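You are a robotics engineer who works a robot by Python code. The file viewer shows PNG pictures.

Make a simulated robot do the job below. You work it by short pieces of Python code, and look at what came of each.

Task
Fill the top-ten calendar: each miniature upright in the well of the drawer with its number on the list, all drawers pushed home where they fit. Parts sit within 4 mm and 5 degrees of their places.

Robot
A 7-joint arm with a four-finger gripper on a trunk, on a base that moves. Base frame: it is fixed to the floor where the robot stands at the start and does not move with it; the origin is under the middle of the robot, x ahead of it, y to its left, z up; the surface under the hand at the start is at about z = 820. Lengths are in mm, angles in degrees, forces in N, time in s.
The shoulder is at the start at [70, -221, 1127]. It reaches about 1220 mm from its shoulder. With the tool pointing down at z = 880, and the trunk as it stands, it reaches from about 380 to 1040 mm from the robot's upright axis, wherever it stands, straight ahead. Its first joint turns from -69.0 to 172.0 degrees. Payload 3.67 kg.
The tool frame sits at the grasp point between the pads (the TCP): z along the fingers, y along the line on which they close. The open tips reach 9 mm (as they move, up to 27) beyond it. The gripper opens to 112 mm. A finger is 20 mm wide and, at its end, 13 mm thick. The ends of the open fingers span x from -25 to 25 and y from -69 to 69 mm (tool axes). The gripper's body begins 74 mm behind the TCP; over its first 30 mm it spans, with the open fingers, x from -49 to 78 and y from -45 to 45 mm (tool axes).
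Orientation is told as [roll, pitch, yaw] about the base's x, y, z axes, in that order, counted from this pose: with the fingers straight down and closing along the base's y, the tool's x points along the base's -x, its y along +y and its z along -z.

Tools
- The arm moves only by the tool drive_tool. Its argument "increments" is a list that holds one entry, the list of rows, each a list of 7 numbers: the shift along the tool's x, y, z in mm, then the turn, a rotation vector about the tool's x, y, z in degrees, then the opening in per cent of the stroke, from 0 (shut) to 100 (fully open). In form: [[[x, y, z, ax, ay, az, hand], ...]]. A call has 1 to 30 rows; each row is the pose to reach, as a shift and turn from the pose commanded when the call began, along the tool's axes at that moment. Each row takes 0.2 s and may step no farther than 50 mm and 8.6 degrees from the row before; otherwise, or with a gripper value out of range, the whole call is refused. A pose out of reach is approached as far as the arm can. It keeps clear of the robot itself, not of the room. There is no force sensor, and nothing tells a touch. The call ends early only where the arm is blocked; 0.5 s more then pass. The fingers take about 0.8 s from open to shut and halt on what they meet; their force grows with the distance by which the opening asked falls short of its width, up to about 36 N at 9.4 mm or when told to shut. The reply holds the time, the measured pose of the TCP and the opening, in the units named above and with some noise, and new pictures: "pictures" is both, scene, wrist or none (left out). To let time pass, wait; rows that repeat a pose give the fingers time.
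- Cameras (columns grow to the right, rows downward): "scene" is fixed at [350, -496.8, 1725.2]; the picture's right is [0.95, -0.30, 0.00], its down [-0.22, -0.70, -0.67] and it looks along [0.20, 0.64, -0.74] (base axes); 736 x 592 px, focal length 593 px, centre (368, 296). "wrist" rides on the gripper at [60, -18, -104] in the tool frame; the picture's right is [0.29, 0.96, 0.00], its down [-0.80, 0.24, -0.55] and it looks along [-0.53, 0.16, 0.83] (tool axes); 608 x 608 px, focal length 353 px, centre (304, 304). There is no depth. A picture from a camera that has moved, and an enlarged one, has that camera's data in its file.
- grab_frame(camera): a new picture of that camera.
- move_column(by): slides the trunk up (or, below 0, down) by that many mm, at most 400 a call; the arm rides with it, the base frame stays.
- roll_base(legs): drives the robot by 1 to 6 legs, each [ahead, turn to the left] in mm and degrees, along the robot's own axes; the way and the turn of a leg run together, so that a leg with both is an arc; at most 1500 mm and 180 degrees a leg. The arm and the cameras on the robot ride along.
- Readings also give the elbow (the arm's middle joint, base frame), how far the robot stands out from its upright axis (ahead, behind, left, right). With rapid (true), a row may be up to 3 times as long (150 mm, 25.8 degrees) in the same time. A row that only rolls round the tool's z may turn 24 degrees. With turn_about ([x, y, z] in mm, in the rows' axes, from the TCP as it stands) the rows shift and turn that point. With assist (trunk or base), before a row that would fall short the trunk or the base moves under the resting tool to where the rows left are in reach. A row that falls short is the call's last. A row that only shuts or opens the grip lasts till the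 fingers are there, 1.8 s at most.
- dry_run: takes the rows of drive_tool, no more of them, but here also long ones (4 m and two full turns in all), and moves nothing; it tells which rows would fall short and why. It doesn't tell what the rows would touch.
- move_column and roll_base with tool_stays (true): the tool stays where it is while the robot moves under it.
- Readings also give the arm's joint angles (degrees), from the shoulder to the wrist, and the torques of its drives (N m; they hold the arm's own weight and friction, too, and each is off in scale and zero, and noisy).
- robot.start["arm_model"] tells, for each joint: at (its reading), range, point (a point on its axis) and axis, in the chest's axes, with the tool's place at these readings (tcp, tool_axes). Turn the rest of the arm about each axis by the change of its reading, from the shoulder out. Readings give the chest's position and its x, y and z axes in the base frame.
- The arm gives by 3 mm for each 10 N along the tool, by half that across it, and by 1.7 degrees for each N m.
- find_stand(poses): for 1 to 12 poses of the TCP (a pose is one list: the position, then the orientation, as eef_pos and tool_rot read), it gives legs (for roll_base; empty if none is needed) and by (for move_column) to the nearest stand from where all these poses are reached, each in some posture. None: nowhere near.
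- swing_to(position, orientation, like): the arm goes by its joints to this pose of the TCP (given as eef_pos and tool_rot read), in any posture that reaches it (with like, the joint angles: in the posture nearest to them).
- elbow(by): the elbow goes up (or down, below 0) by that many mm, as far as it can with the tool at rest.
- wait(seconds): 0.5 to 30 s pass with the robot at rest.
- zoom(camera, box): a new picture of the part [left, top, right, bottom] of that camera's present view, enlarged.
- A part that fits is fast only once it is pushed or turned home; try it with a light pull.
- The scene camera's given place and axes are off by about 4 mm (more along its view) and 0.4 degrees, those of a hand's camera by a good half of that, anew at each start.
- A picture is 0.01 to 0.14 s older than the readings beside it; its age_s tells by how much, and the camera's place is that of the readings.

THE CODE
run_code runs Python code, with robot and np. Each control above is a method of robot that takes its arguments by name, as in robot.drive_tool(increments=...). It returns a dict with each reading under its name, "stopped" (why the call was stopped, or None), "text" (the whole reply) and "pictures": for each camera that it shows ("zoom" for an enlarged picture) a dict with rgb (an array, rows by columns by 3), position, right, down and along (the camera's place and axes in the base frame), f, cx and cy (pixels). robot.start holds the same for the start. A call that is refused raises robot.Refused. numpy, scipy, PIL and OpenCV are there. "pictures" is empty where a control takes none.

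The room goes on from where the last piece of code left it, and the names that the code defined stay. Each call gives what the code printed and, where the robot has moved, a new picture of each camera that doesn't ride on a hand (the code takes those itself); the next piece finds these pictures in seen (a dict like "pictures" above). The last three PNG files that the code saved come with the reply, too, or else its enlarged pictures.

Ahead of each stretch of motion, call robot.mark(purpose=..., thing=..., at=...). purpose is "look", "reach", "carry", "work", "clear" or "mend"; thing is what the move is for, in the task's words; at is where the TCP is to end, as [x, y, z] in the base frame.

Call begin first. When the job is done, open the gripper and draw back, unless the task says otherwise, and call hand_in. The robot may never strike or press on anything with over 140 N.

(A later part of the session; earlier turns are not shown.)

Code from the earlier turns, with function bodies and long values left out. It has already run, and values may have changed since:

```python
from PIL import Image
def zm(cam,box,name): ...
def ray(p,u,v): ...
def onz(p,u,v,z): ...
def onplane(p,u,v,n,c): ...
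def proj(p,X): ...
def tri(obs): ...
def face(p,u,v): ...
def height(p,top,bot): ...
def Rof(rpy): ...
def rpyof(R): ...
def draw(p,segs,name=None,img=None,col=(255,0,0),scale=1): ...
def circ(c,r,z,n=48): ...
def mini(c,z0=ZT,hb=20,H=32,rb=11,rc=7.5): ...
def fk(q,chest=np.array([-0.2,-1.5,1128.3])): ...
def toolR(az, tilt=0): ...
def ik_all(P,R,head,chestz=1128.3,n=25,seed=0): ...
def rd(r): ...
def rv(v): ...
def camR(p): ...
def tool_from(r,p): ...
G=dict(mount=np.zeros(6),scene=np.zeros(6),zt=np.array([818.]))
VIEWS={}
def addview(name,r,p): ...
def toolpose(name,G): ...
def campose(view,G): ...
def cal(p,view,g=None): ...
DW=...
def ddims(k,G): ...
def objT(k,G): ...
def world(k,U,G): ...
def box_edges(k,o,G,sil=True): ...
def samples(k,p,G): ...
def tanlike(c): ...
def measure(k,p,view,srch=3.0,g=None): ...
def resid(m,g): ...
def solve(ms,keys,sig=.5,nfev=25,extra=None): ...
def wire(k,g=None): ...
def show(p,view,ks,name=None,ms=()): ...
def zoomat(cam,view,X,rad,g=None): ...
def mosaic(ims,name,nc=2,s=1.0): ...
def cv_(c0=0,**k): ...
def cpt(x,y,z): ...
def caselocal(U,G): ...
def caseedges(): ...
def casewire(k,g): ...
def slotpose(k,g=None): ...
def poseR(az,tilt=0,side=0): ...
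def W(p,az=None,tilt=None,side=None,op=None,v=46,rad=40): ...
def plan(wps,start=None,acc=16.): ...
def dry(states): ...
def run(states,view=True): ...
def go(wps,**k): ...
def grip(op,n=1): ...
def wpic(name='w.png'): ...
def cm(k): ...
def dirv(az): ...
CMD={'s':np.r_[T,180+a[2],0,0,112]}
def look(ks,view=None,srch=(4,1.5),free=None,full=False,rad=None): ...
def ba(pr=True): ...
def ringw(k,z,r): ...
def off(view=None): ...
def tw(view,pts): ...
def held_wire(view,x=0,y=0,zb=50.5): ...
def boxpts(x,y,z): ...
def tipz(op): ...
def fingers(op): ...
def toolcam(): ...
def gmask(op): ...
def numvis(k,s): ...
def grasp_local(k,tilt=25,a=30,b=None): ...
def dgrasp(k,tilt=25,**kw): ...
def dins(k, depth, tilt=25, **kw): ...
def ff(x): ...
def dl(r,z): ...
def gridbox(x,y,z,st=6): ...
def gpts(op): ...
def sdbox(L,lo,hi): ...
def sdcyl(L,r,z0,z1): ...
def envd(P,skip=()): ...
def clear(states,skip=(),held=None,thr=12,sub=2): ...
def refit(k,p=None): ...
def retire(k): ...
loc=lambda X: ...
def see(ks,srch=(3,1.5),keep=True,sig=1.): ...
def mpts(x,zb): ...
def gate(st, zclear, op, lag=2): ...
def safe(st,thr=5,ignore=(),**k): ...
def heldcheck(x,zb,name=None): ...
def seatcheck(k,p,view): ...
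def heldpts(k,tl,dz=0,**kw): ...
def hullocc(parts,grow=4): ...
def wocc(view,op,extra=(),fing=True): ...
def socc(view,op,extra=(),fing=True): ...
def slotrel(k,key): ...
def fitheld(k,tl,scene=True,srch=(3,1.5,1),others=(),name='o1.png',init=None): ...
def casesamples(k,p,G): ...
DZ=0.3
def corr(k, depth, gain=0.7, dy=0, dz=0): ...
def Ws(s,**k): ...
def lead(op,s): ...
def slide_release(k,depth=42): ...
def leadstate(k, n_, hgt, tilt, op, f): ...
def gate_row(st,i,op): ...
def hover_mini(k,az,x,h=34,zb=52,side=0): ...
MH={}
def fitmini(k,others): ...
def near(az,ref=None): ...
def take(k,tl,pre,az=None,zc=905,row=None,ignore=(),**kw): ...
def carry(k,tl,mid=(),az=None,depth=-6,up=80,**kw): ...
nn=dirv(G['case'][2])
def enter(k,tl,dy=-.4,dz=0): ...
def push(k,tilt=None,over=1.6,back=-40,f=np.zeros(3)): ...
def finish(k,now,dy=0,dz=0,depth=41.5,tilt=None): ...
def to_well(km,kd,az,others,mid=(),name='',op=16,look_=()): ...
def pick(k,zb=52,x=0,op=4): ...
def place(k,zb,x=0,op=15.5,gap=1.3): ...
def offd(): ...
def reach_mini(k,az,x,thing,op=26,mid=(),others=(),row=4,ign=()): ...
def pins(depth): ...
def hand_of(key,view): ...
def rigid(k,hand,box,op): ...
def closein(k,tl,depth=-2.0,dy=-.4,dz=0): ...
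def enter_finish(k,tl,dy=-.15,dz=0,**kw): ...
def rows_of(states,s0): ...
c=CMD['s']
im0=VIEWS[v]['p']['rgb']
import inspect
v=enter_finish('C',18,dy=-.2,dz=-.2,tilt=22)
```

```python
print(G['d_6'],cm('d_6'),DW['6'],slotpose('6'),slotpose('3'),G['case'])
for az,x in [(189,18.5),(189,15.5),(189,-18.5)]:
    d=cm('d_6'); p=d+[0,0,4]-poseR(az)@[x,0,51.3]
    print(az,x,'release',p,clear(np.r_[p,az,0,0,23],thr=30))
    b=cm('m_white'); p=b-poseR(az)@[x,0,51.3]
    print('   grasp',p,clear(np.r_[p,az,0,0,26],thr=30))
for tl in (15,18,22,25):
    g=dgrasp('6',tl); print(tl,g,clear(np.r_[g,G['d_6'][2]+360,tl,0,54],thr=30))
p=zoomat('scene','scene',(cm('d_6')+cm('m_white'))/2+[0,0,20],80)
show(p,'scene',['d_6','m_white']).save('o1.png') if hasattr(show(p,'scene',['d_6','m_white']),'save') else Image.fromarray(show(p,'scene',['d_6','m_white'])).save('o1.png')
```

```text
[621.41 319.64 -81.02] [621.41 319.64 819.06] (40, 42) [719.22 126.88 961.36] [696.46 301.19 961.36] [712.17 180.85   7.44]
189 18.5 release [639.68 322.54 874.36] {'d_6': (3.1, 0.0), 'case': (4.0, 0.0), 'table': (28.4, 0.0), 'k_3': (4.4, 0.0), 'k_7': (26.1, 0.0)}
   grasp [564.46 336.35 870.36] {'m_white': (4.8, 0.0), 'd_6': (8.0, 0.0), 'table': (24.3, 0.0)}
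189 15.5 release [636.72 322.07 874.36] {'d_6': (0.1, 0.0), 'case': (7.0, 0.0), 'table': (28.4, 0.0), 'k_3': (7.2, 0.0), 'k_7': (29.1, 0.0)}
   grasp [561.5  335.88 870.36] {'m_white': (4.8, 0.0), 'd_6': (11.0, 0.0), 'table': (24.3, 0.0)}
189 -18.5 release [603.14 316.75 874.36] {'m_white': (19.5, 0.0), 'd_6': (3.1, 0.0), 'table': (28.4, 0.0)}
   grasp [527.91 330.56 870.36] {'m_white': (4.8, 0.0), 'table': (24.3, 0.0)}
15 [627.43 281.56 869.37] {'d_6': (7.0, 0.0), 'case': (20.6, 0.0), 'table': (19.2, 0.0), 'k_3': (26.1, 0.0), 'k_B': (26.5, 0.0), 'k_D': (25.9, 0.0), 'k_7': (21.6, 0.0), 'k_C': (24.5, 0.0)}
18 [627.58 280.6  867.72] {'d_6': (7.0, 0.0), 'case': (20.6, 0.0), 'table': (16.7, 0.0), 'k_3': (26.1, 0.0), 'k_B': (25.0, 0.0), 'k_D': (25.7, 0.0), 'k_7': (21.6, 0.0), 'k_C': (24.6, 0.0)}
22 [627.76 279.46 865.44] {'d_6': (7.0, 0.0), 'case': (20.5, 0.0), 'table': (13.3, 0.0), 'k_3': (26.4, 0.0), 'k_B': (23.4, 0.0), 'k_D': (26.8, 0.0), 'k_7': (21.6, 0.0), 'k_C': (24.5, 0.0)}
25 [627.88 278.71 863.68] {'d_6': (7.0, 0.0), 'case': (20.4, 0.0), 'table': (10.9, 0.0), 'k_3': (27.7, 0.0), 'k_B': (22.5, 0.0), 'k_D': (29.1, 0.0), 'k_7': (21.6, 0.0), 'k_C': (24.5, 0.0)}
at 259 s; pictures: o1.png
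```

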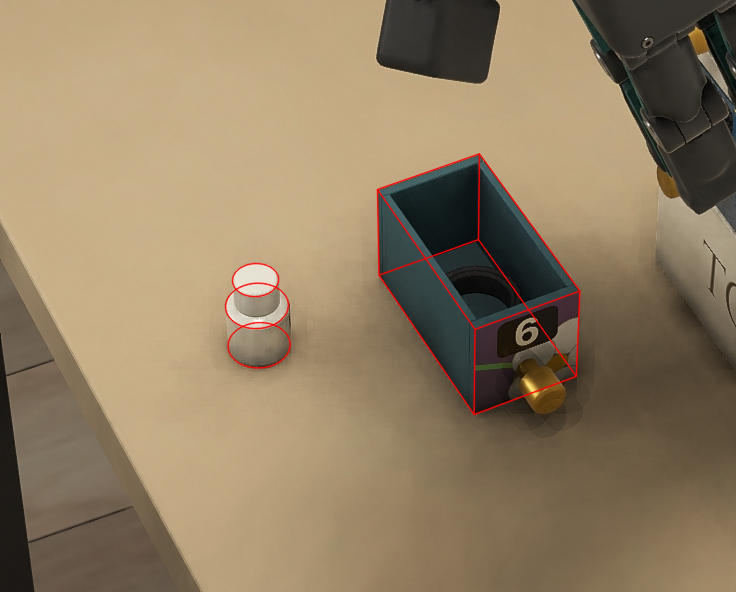

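```python
ms=reach_mini('m_white',189,-18.5,'Lily miniature (white)',others=['d_6'],ign=('k_C',))
print(G['m_white'],G['d_6'])
```

```text
at grasp {'m_white': (4.5, 0.0)}
9 rows; clear {'case': (7.6, 0.0)} 
w100 t 260.7 cmd [527.41 329.86 905.06 189.     0.     0.    26.  ] | meas-cmd [-0.27 -2.24 -0.2 ] [-0.   -0.01 -0.21] open 25.9 q [133.9, 15.1, 40.3, 121.4, -60.2, -44.1, 69.8] elbow [426.7, -5.5, 1457.8]
w100 [ 0.28  0.16  0.39 -0.   -0.04  0.01] [('m_white', 42, 0.12), ('d_6', 26, 0.05)]
offset [ 0.01 -2.07  0.19]
[546.19 333.45] [621.41 319.64 -81.02]
at 261 s; pictures: scene, w.png
```

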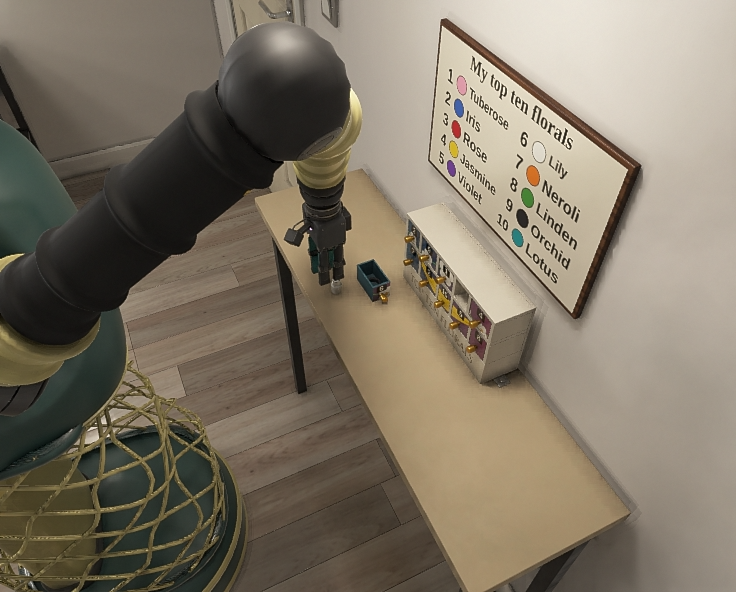

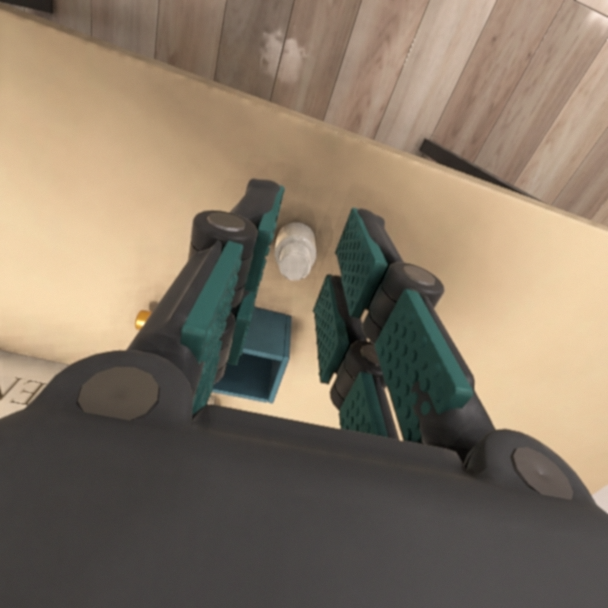

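```python
v=CMD['view']
p=zoomat('wrist',v,cm('m_white')+[0,0,18],28)
p2=robot.zoom(camera='wrist',box=[230,10,340,120])['pictures']['zoom']
ps=zoomat('scene','scene',cm('m_white')+[0,0,30],50)
mosaic([show(p,v,['m_white']),ps['rgb'],p2['rgb']],'o1.png',nc=3,s=.8)
T,R=toolpose(v,G); print(R.T@(cm('m_white')-T), off(), offd())
```

```text
[-19.33   2.75  86.21] [ 0.01 -2.07  0.19] [ 0.15 -1.19  0.41]
at 261 s; pictures: o1.png
```

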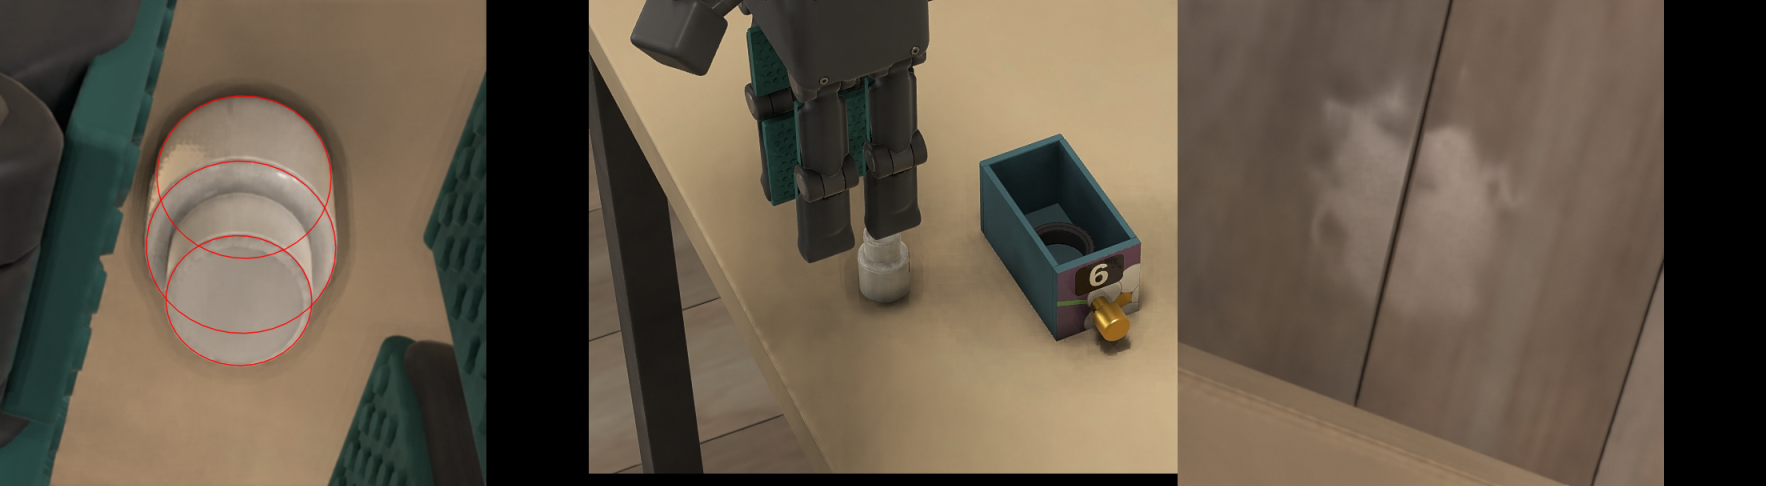

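```python
v=pick('m_white',zb=51.3,x=-18.5,op=9)
wpic()
print(CMD['r']['gripper_width'])
im=fitmini('m_white',['d_6'])
ps=zoomat('scene','scene',cm('m_white')+[0,0,30],50)
mosaic([im,ps['rgb']],'o1.png')
```

```text
w101 t 263.2 cmd [527.76 331.75 869.95 189.     0.     0.     9.  ] | meas-cmd [ 0.43 -0.2  -0.87] [ 0.03  0.04 -0.23] open 15.9 q [131.1, 13.2, 38.9, 121.1, -63.5, -41.2, 72.5] elbow [444.9, 13.2, 1444.3]
15.9
in hand [-18.69  -0.12  50.36] view [-0.37 -0.1   0.36 -0.02 -0.   -0.01]
at 263 s; pictures: scene, w.png, o1.png
```

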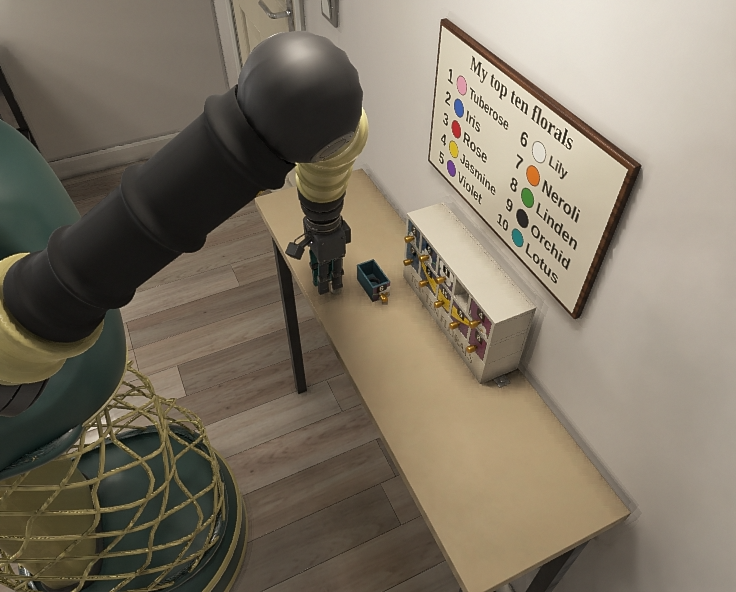

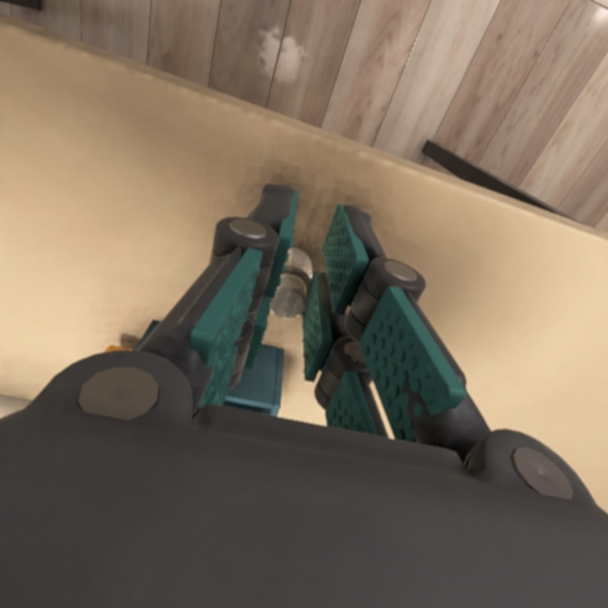

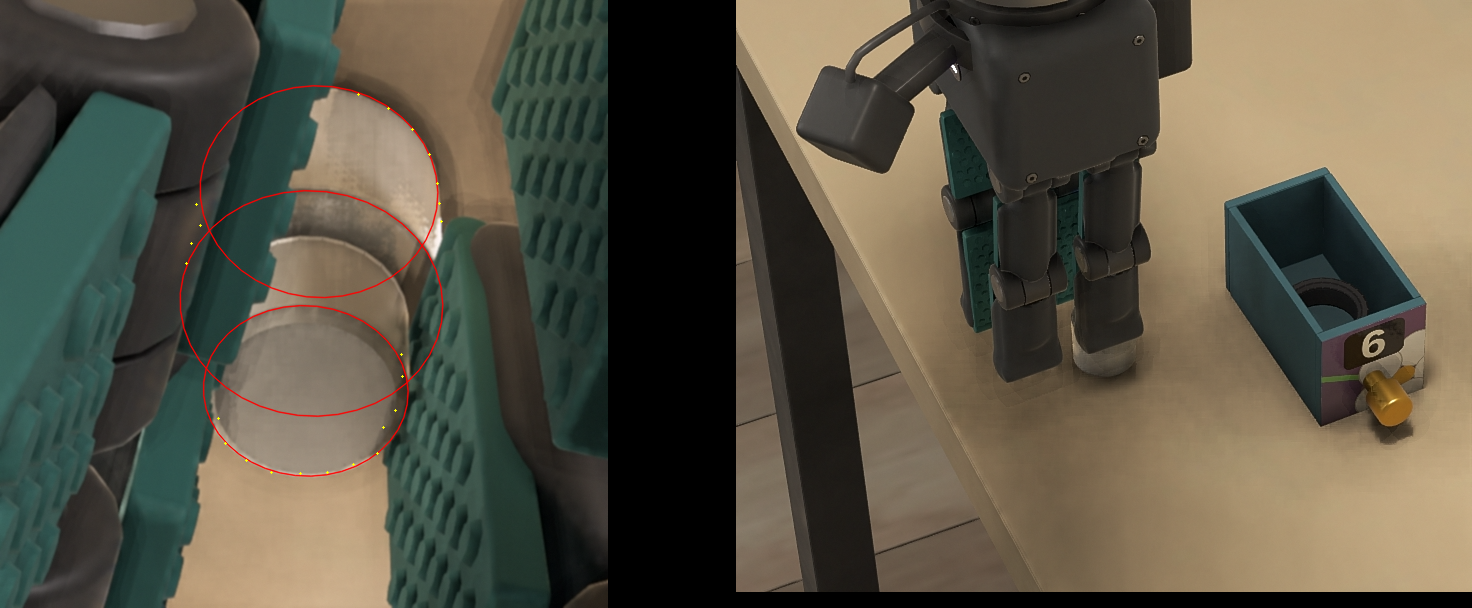

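```python
km,kd='m_white','d_6'; az=189.
x,y,zb=MH[km]; d=cm(kd); c=CMD['s']; h=DW['6'][1]+1; hv=d-poseR(az)@[x,y,0]+[-.3,-.3,h+6+zb]
print('at release',clear(np.r_[hv[:2],d[2]+4+zb,az,0,0,23],thr=15))
wps=[W([c[0],c[1],936],rad=30),W([hv[0],hv[1],936],az=az,rad=16),W(hv,v=12)]
st=safe(plan(wps),held=(16,mpts(x,zb)),ignore=('held:table',))
robot.mark(purpose='carry',thing='Lily miniature into the well of drawer 6',at=[hv[0],hv[1],d[2]+4+zb])
v=run(st); wpic()
ms=see([kd])
im=draw(cal(VIEWS[v]['ps'][kd],v),held_wire(v,x,y,zb)+wire(kd))
ps=zoomat('scene','scene',cm(kd)+[0,0,45],60)
mosaic([im,draw(cal(ps,'scene'),held_wire(v,x,y,zb)+wire(kd))],'o1.png')
T,R=toolpose(v,G); print('well in tool',R.T@(d-T),off(),offd())
```

```text
at release {'d_6': (2.4, 0.0)}
6 rows; clear {'held:table': (9.7, 0.0), 'held:d_6': (8.2, 5.0)} 
w102 t 264.7 cmd [602.63 316.53 918.42 189.     0.     0.     9.  ] | meas-cmd [ 0.52 -0.86 -0.03] [ 0.03  0.07 -0.26] open 15.9 q [130.8, 18.0, 41.1, 112.5, -57.9, -50.0, 61.0] elbow [442.3, -32.7, 1434.6]
w102 [ 0.07  0.1   0.01  0.   -0.   -0.  ] [('d_6', 14, 0.01)]
offset [ 0.59 -0.75 -0.01]
well in tool [-18.67   0.99  99.33] [ 0.59 -0.75 -0.01] [ 0.5  -0.4   0.29]
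at 265 s; pictures: scene, w.png, o1.png
```

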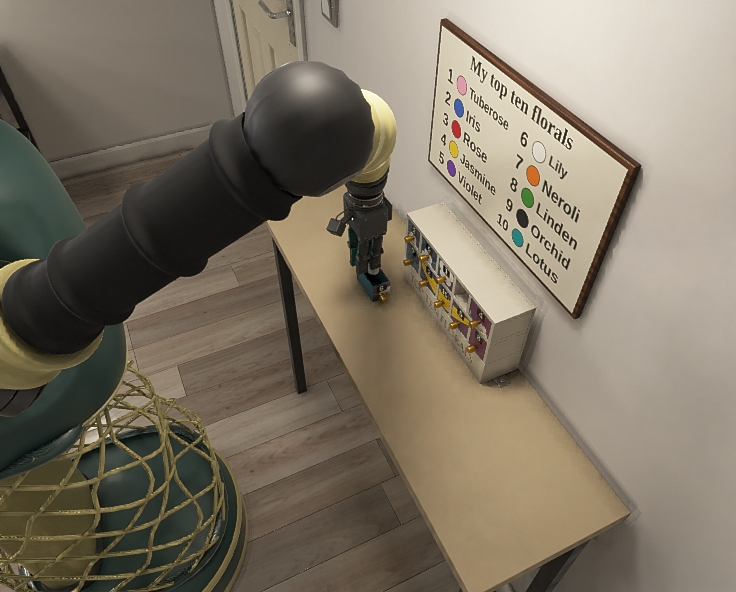

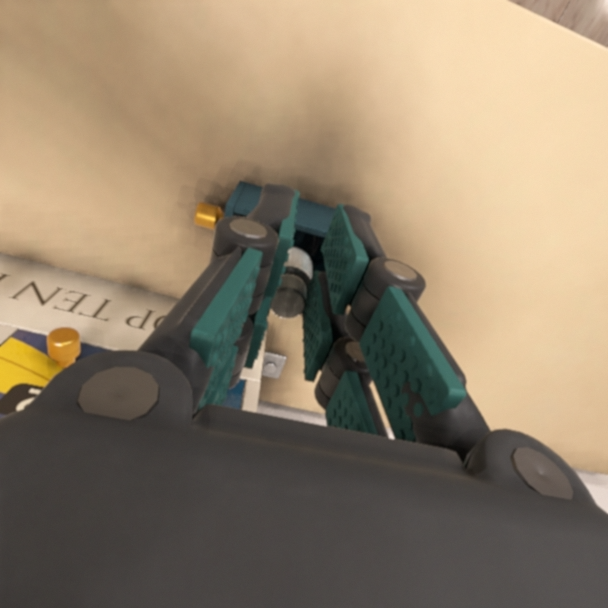

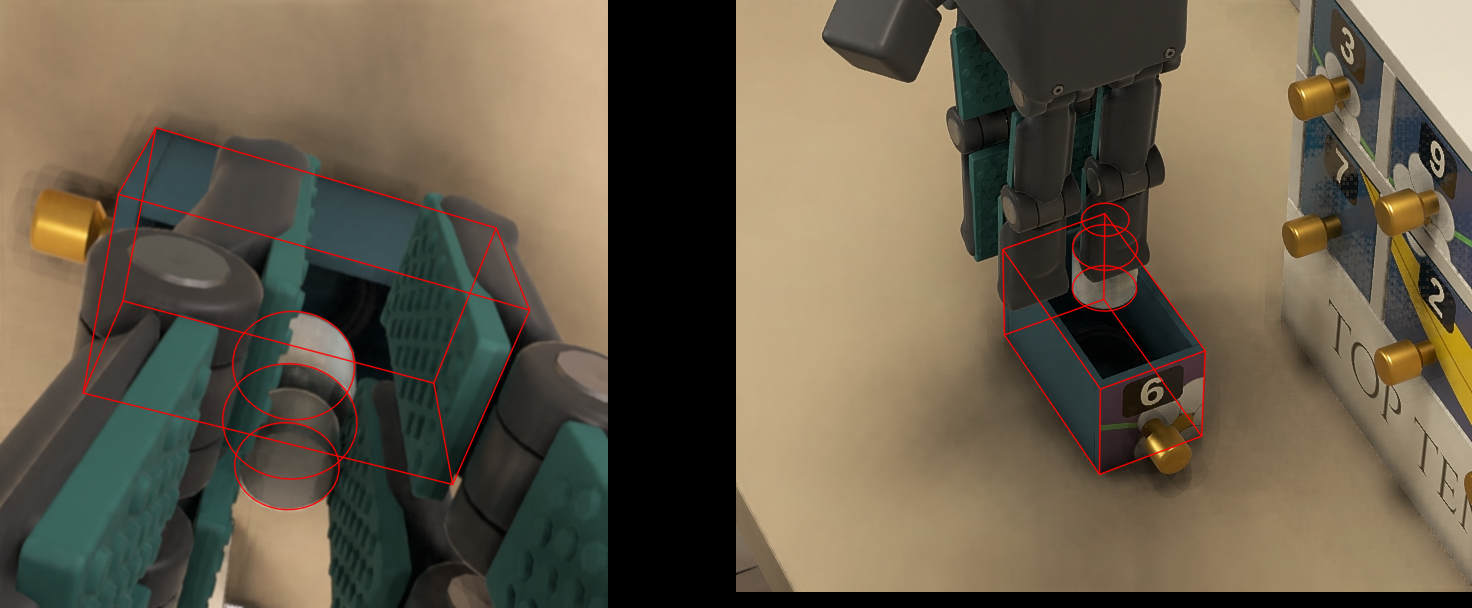

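```python
v=place('d_6',zb,x=x,op=22)
ps=zoomat('scene','scene',cm(kd)+[0,0,35],55)
pw=zoomat('wrist',v,cm(kd)+[0,0,20],45)
mosaic([draw(cal(pw,v),wire(kd)+[circ(cm(kd)[:2],7.9,cm(kd)[2]+3+32.4)]),draw(cal(ps,'scene'),wire(kd))],'o2.png')
print(CMD['r']['gripper_width'])
```

```text
w103 t 266.1 cmd [602.45 317.12 873.43 189.     0.     0.    22.  ] | meas-cmd [ 0.79 -0.93  1.19] [ 0.05  0.05 -0.29] open 21.9 q [127.8, 16.2, 39.0, 112.3, -60.7, -46.2, 62.9] elbow [459.7, -16.5, 1412.8]
well in tool [-18.53   0.61  55.55]
21.9
at 266 s; pictures: scene, o1.png, o2.png
```

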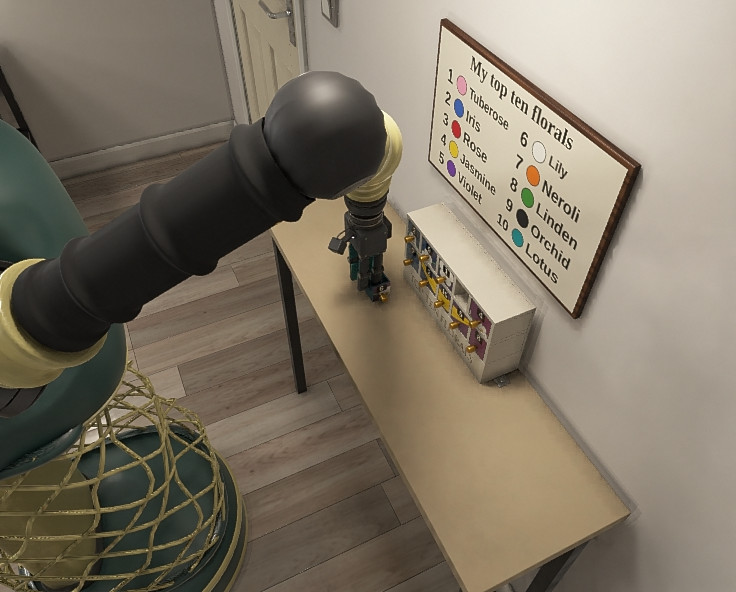

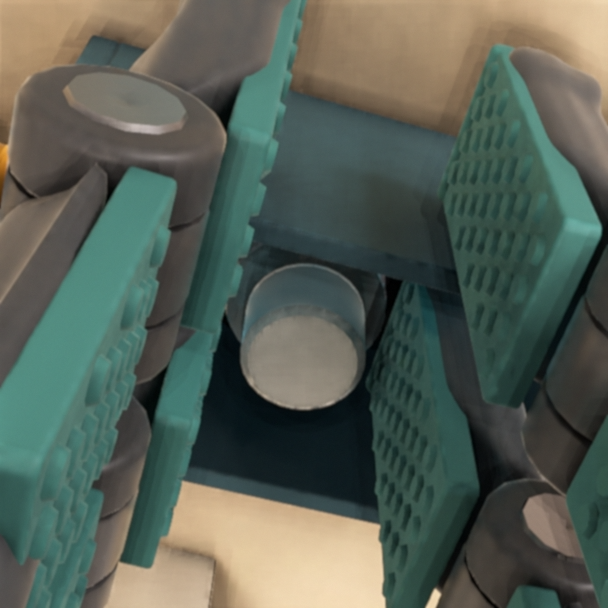

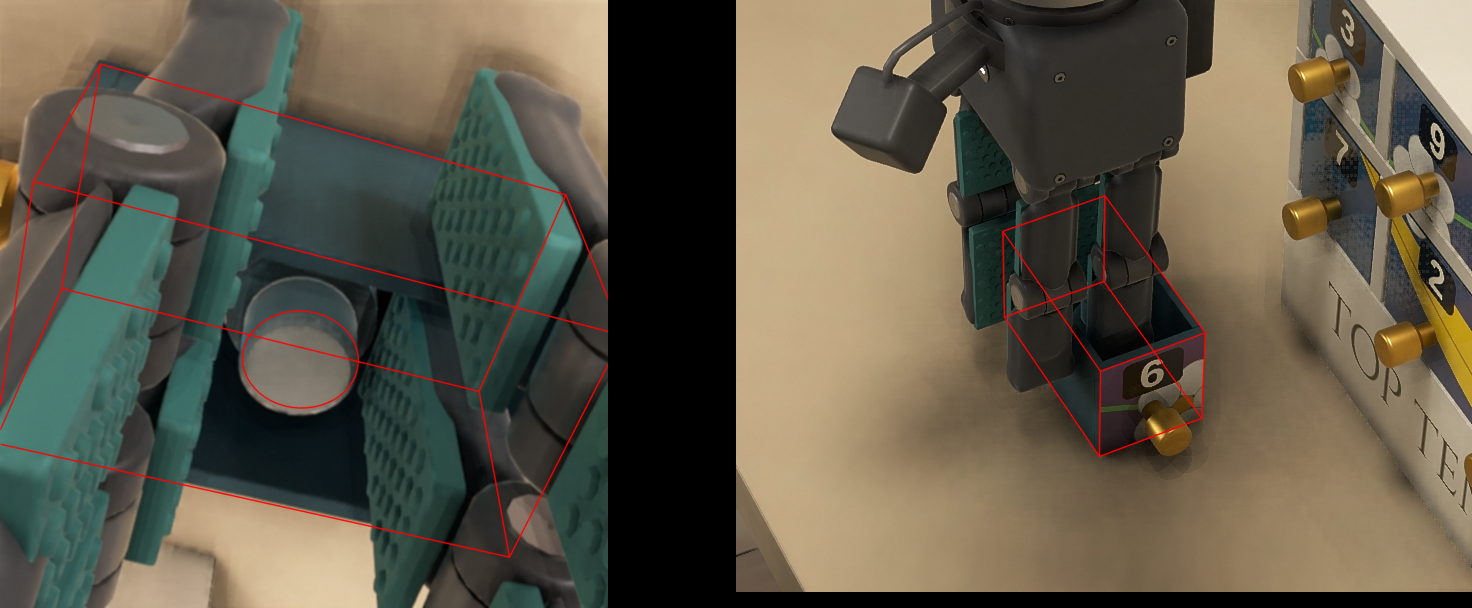

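```python
c=CMD['s'].copy()
v=take('6',25,[W([c[0],c[1],903],v=18,rad=4),W([c[0],c[1],928],rad=15)],az=G['d_6'][2]+360,zc=898)
wpic()
pw=zoomat('wrist',v,cm('d_6')+[0,0,20],55); ps=zoomat('scene','scene',cm('d_6')+[0,0,30],60)
mosaic([draw(cal(pw,v),wire('d_6')+[circ(cm('d_6')[:2],7.9,cm('d_6')[2]+3+32.4)]),draw(cal(ps,'scene'),wire('d_6'))],'o1.png')
print(CMD['r']['gripper_width'])
```

```text
19 rows; clear {'d_6': (2.7, 0.0), 'table': (10.7, 18.0)} 
w104 t 270.8 cmd [627.88 278.51 863.48 278.98  25.     0.    33.  ] | meas-cmd [ 0.22  0.28 -0.07] [ 0.07 -0.13 -0.09] open 40.0 q [111.2, 41.0, 55.5, 112.0, -64.6, -45.0, -40.0] elbow [450.7, -207.7, 1258.9]
40.0
at 271 s; pictures: scene, w.png, o1.png
```

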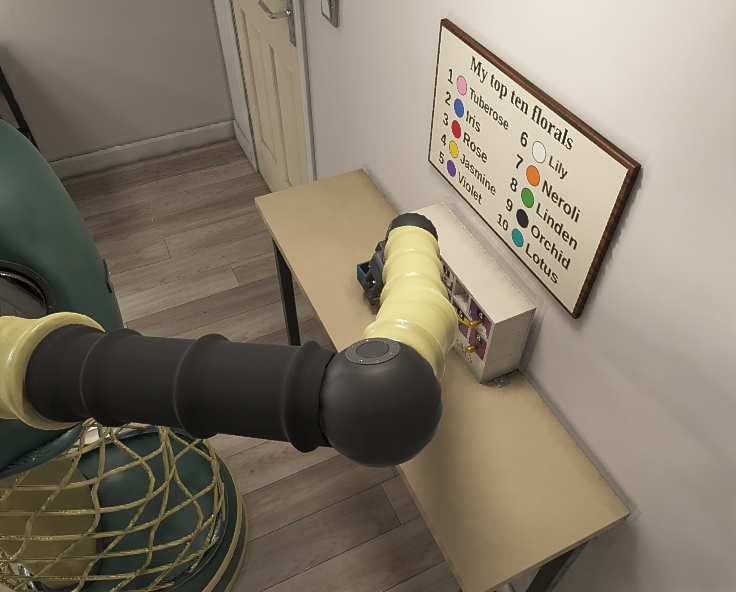

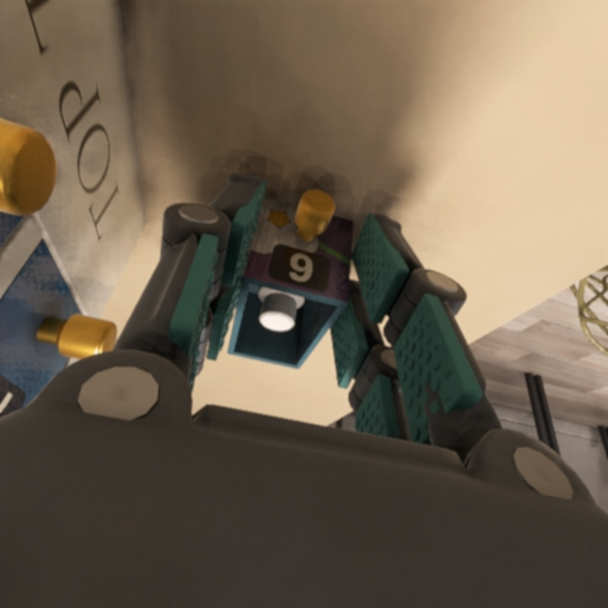

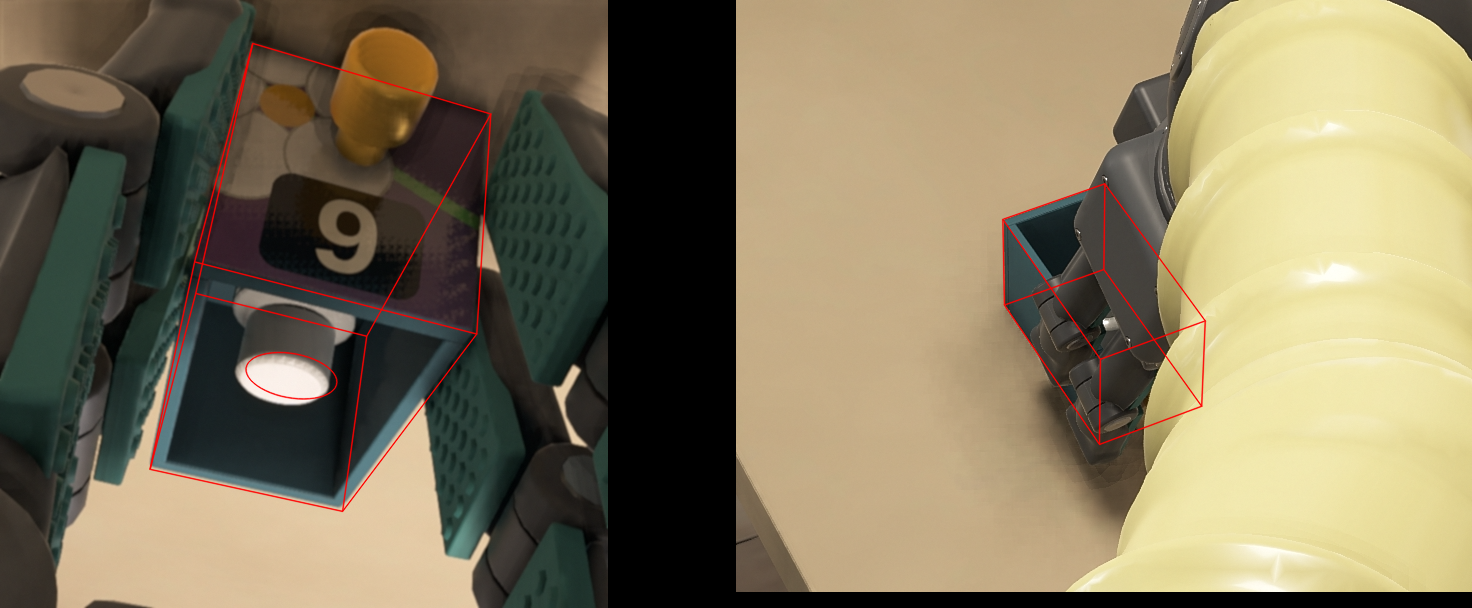

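```python
v=carry('6',25,up=90)
r=fitheld('6',25)
print(r)
```

```text
18 rows; clear {'held:table': (9.2, 0.0), 'held:case': (6.4, 17.0)} 
w105 t 274.7 cmd [634.69 115.38 985.08 187.44  25.     0.    33.  ] | meas-cmd [-0.7  -2.53 -1.12] [-0.24  0.01  0.13] open 40.0 q [141.3, 46.7, 35.5, 127.3, -95.9, -50.9, 70.9] elbow [320.3, -270.0, 1399.9]
rear [-8.44 -1.76 -0.73] front [-83.23  -2.     0.03] roll,pitch,yaw [-0.39  0.58  0.18] sd [0.35 0.35 0.32 0.34 0.47 0.45] 
n [(38, 0.13), (19, 0.03), (40, 0.2), (242, 0.31), (29, 0.13)] view [-0.6   0.78  0.37  0.02 -0.04  0.1 ] hand [-18.08   0.    57.66]
(array([-8.44, -1.76, -0.73]), array([-83.23,  -2.  ,   0.03]), array([-0.39,  0.58,  0.18]))
at 275 s; pictures: scene, o1.png
```

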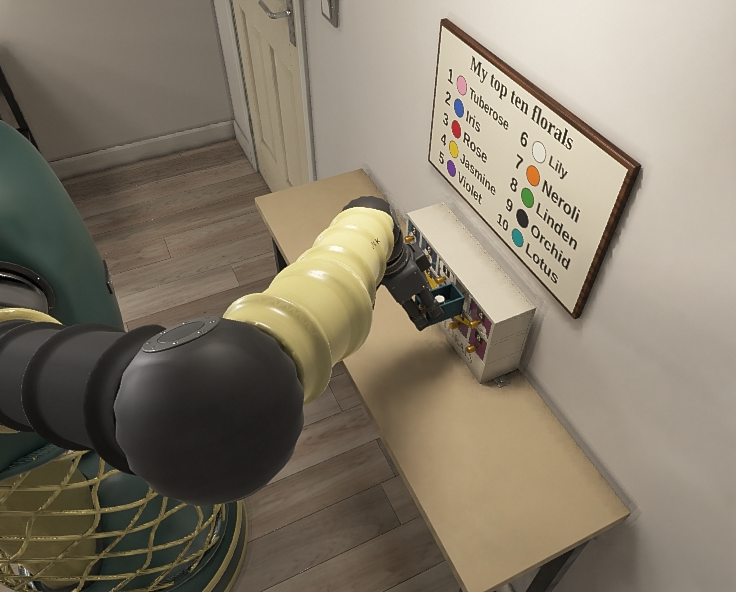

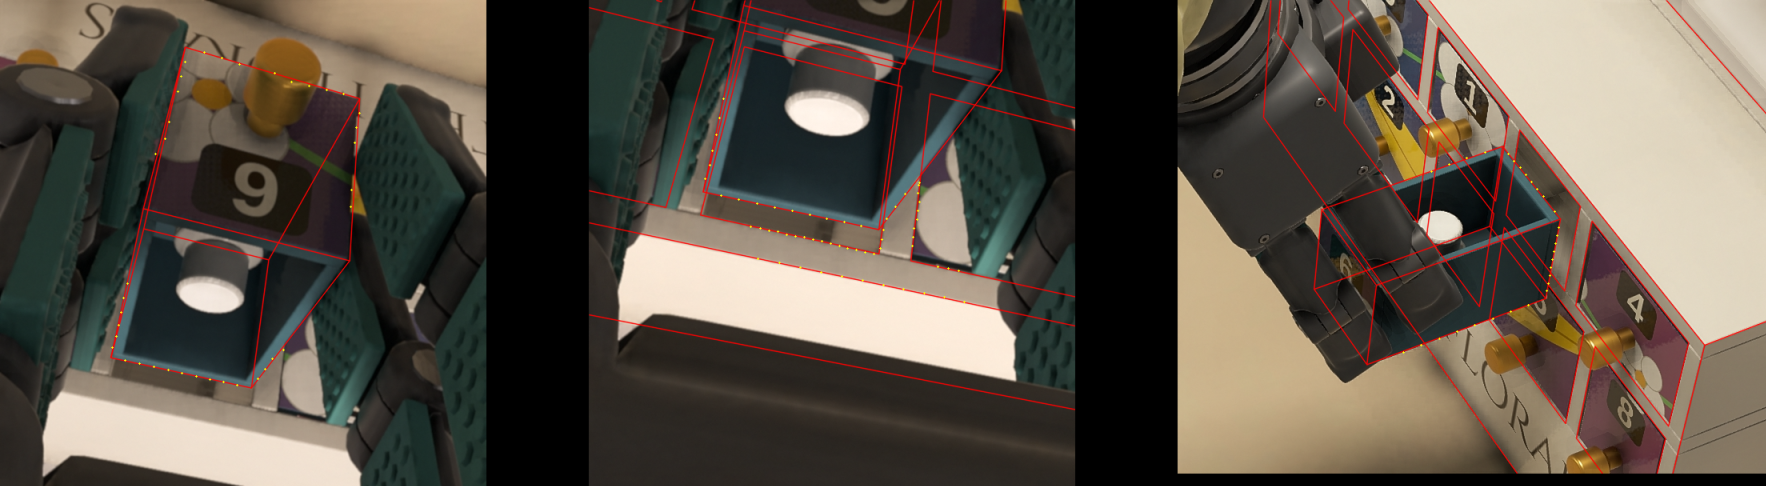

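```python
r=closein('6',25)
print(r)
```

```text
step [ 6.08  2.21  0.63 -0.18  0.29  0.21  0.  ]
w106 t 275.4 cmd [640.78 117.6  985.71 187.26  25.29   0.21  33.  ] | meas-cmd [1.02 0.23 0.42] [ 0.08  0.11 -0.22] open 40.0 q [140.9, 46.1, 35.8, 126.3, -95.5, -50.4, 71.2] elbow [318.6, -261.5, 1398.9]
rear [0.12 0.38 1.31] front [-74.68   0.74   1.82] [ 0.05  0.39 -0.28] [29.75, -19.91, 13.44, -5.28, -0.98, 0.44, 0.01]
(array([0.12, 0.38, 1.31]), array([-74.68,   0.74,   1.82]), array([ 0.05,  0.39, -0.28]))
at 275 s; pictures: scene, o1.png
```

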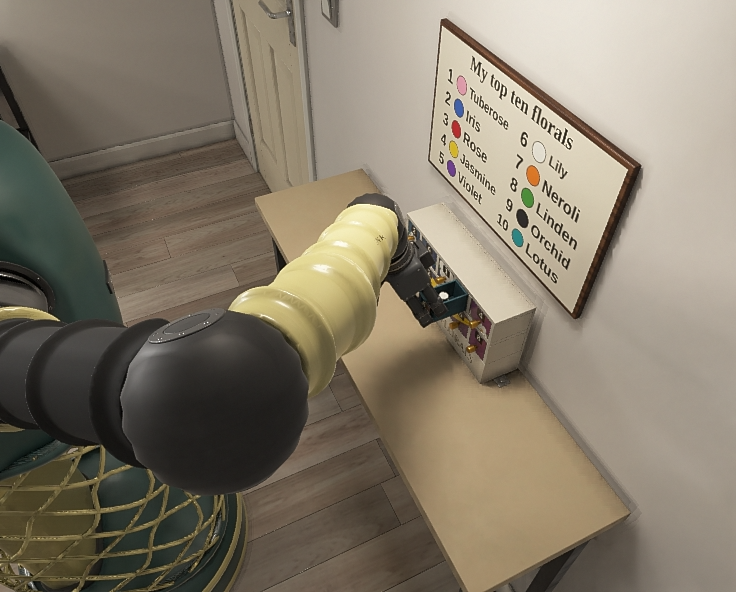

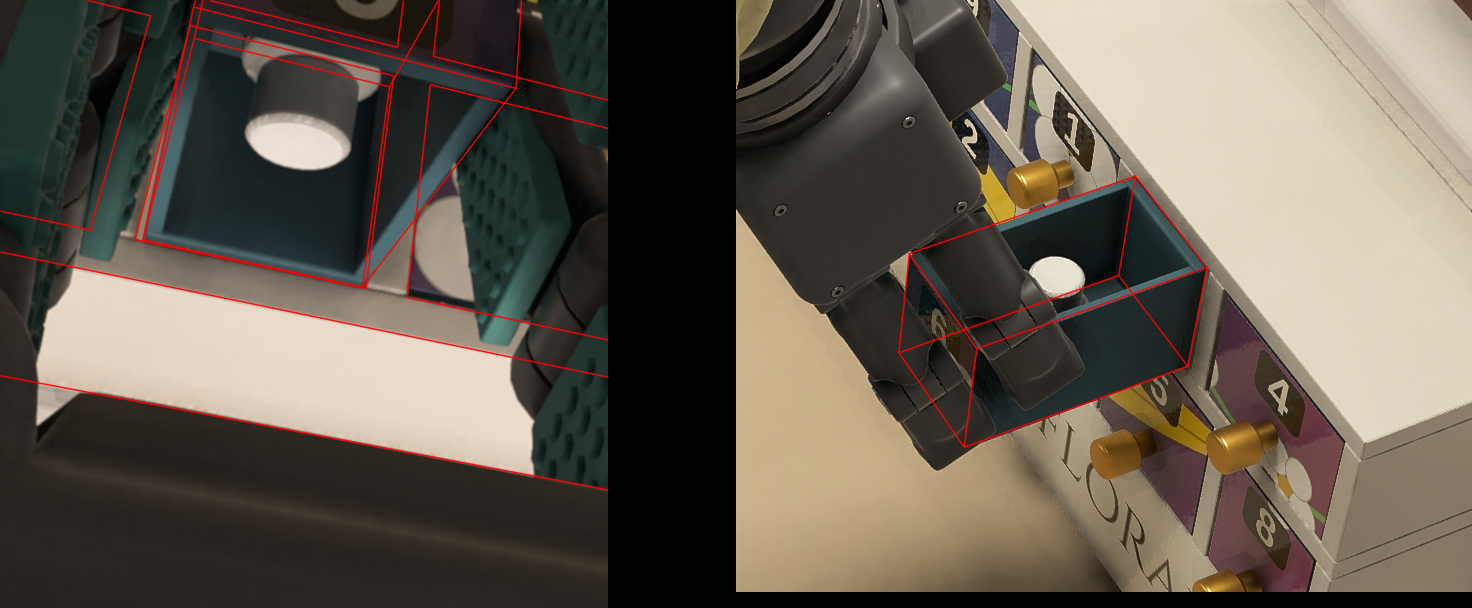

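```python
src=inspect.getsource(enter).replace("def enter(k,tl,dy=-.4,dz=0):","def enter2(k,tl,dy=-.4,dz=0,ds=None):").replace("ds=[min(rear[0]+1.2,-1.2),1,4] if rear[0]>-4.5 else [rear[0]+2,-1.5,1,4]","pass")
exec(src,globals())
print(DZ, corr('6',0,gain=.3,dy=-.1,dz=-.2)-CMD['s'])
rear,front,e=enter2('6',25,dy=-.1,dz=-.2,ds=[0,1.2,4])
assert rear[0]>2.3,'not entered'
v=finish('6',rear[0],dy=-.7*(rear[1]+front[1])/2,dz=-.7*((rear[2]+front[2])/2-DZ))
```

```text
0.3 [-0.09 -0.61 -1.37  0.09  0.12 -0.02  0.  ]
w107 t 277.0 cmd [644.65 117.5  984.34 187.35  25.41   0.2   33.  ] | meas-cmd [ 1.16 -1.24  0.62] [ 0.06  0.16 -0.27] open 40.0 q [140.1, 46.3, 36.3, 125.8, -95.8, -50.6, 71.0] elbow [328.3, -264.4, 1396.3]
rear [ 3.96 -0.66  0.11] front [-70.84  -0.31   0.65] [ 0.07  0.41 -0.27] [29.99, -21.06, 13.48, -5.47, -0.8, 0.26, -0.04]
corner [ -2.91 -54.54 152.43] {}
w108 t 278.6 cmd [681.83 122.7  984.29 187.35  25.41   0.2   49.  ] | meas-cmd [0.86 0.11 0.86] [-0.05 -0.04  0.01] open 49.4 q [137.8, 44.1, 37.3, 120.9, -93.9, -49.4, 67.8] elbow [344.9, -249.1, 1396.8]
push clear {}
w109 t 281.6 cmd [686.55 123.04 984.84 187.44  25.41   0.     6.  ] | meas-cmd [-0.31 -0.9  -0.17] [ 0.15  0.16 -0.09] open 6.5 q [137.5, 43.8, 37.4, 120.2, -93.3, -49.4, 67.4] elbow [346.6, -246.3, 1393.3]
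[33.81, -19.94, 14.47, -8.3, -2.11, 1.25, -0.04]
at 282 s; pictures: scene, o1.png, o2.png
```

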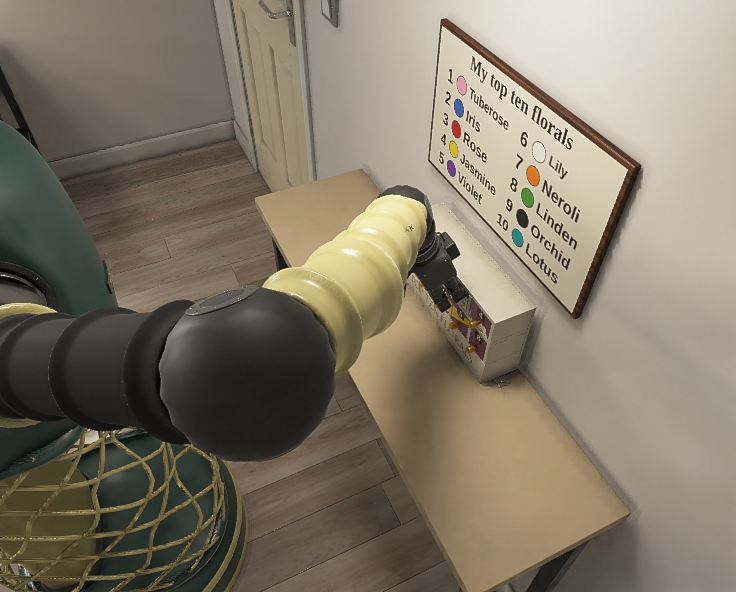

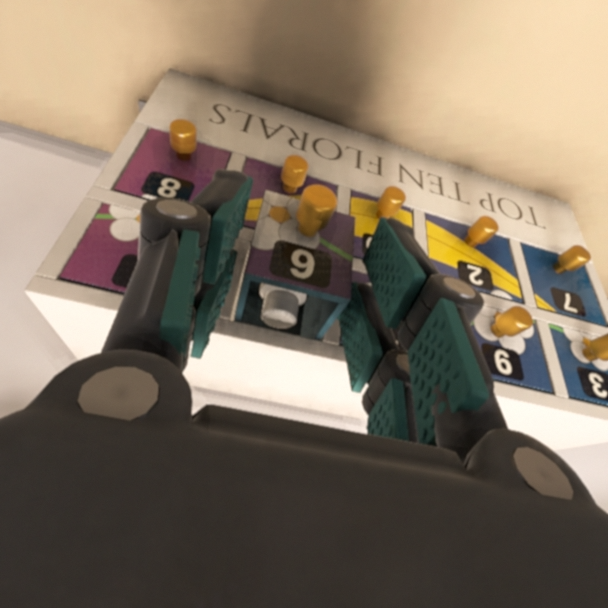

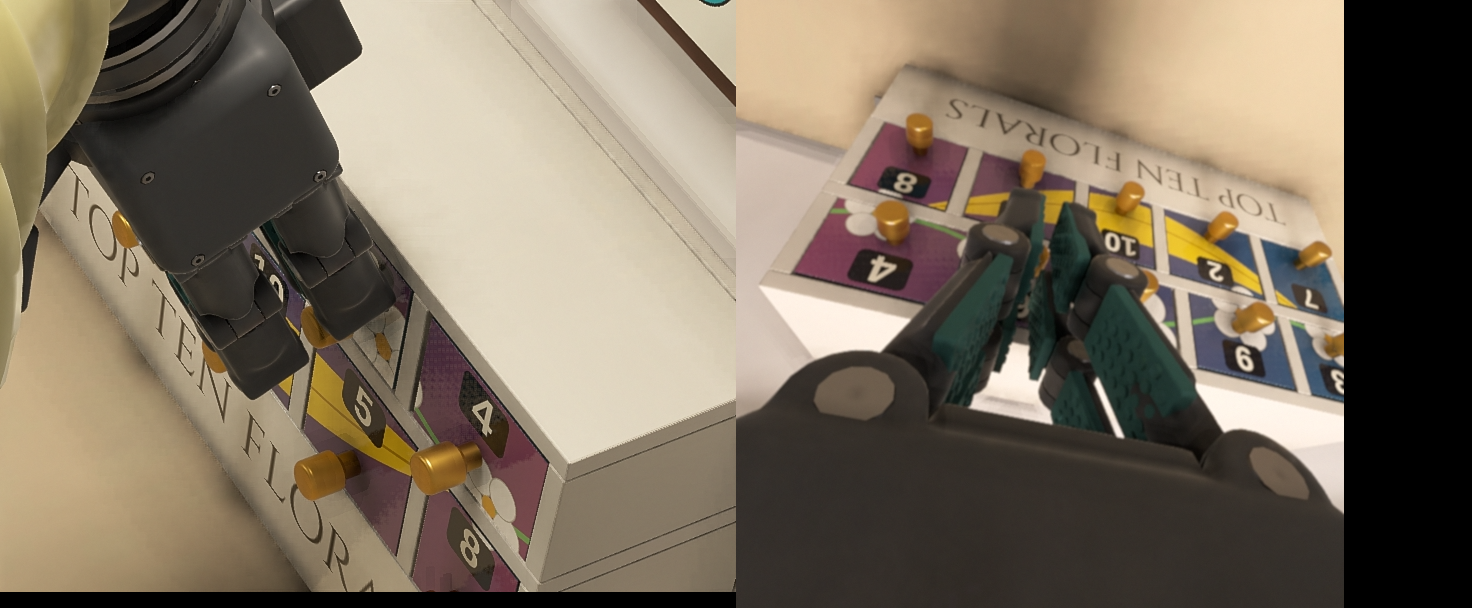

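```python
c=CMD['s'].copy()
end=np.array([545,205,1015.])
wps=[W(c[:3]-nn*60+[0,0,6],rad=35),W(end)]
st=safe(gate_row(plan(wps),2,112),ignore=('case','k_6'))
print(clear(st[2:]))
robot.mark(purpose='clear',thing='hand drawn back from the calendar',at=list(end))
v=run(st); wpic()
tc=objT('case',G)[0]
ps=zoomat('scene','scene',np.r_[tc[:2],920],165); Image.fromarray(ps['rgb']).save('o1.png')
print(CMD['r']['gripper_width'])
```

```text
7 rows; clear {'case': (7.9, 0.0)} 
{}
w110 t 283.4 cmd [ 545.    205.   1015.    187.44   25.41    0.    112.  ] | meas-cmd [ 1.73 -0.53 -0.61] [ 0.14  0.07 -0.11] open 111.7 q [143.6, 38.7, 42.8, 136.0, -94.5, -53.6, 87.2] elbow [328.3, -211.5, 1450.5]
111.7
at 283 s; pictures: scene, w.png, o1.png
```

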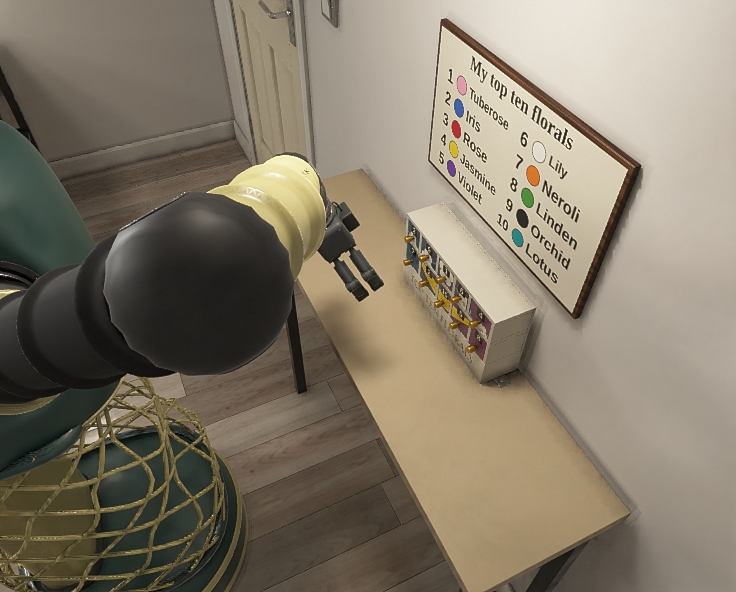

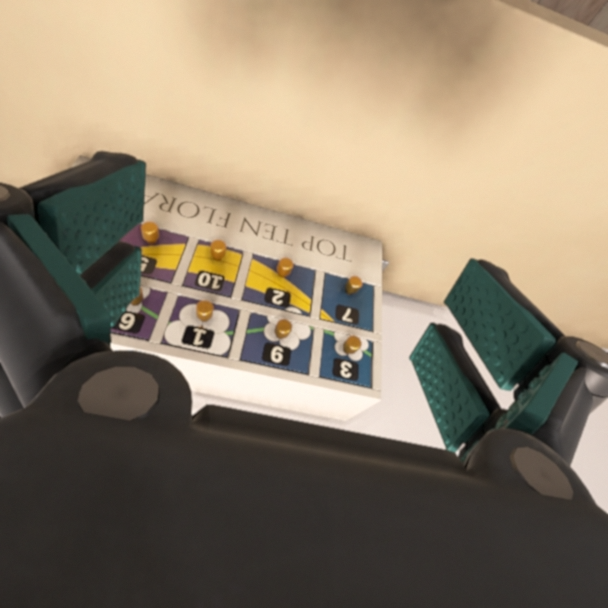

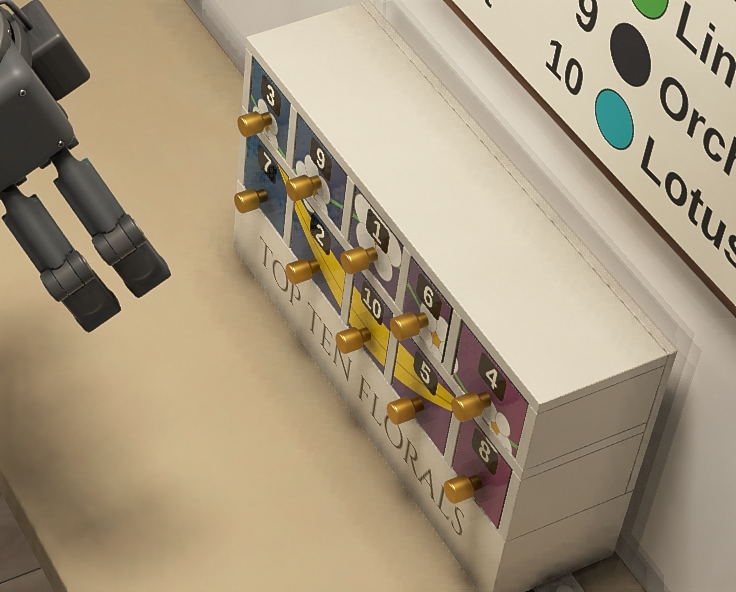

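```python
import cv2
tc,Rc=objT('case',G)
ims=[]
for k2 in [('3','7'),('C','B'),('D','10'),('6','E'),('A','8')]:
    X=(slotpose(k2[0])+slotpose(k2[1]))/2
    p=zoomat('scene','scene',X,62)
    ims.append(p['rgb'])
pw=robot.zoom(camera='wrist',box=[110,170,400,460])['pictures']['zoom']
ims.append(cv2.rotate(pw['rgb'],cv2.ROTATE_180))
mosaic(ims,'o1.png',nc=3,s=.9)
# rectified front
p=zoomat('scene','scene',np.r_[tc[:2],925],150); q=cal(p,'scene')
ys=np.arange(155,-155,-.25); zs=np.arange(175,-3,-.25)
YY,ZZ=np.meshgrid(ys,zs); P=tc+np.stack([0*YY,YY,ZZ],-1)@Rc.T
d=P-np.array(q['position']); a=d@np.array(q['along']); u=q['cx']+q['f']*(d@np.array(q['right']))/a; w_=q['cy']+q['f']*(d@np.array(q['down']))/a
Image.fromarray(cv2.remap(p['rgb'],u.astype('f4'),w_.astype('f4'),cv2.INTER_CUBIC)).save('o2.png')
```

```text
at 283 s; pictures: o1.png, o2.png
```

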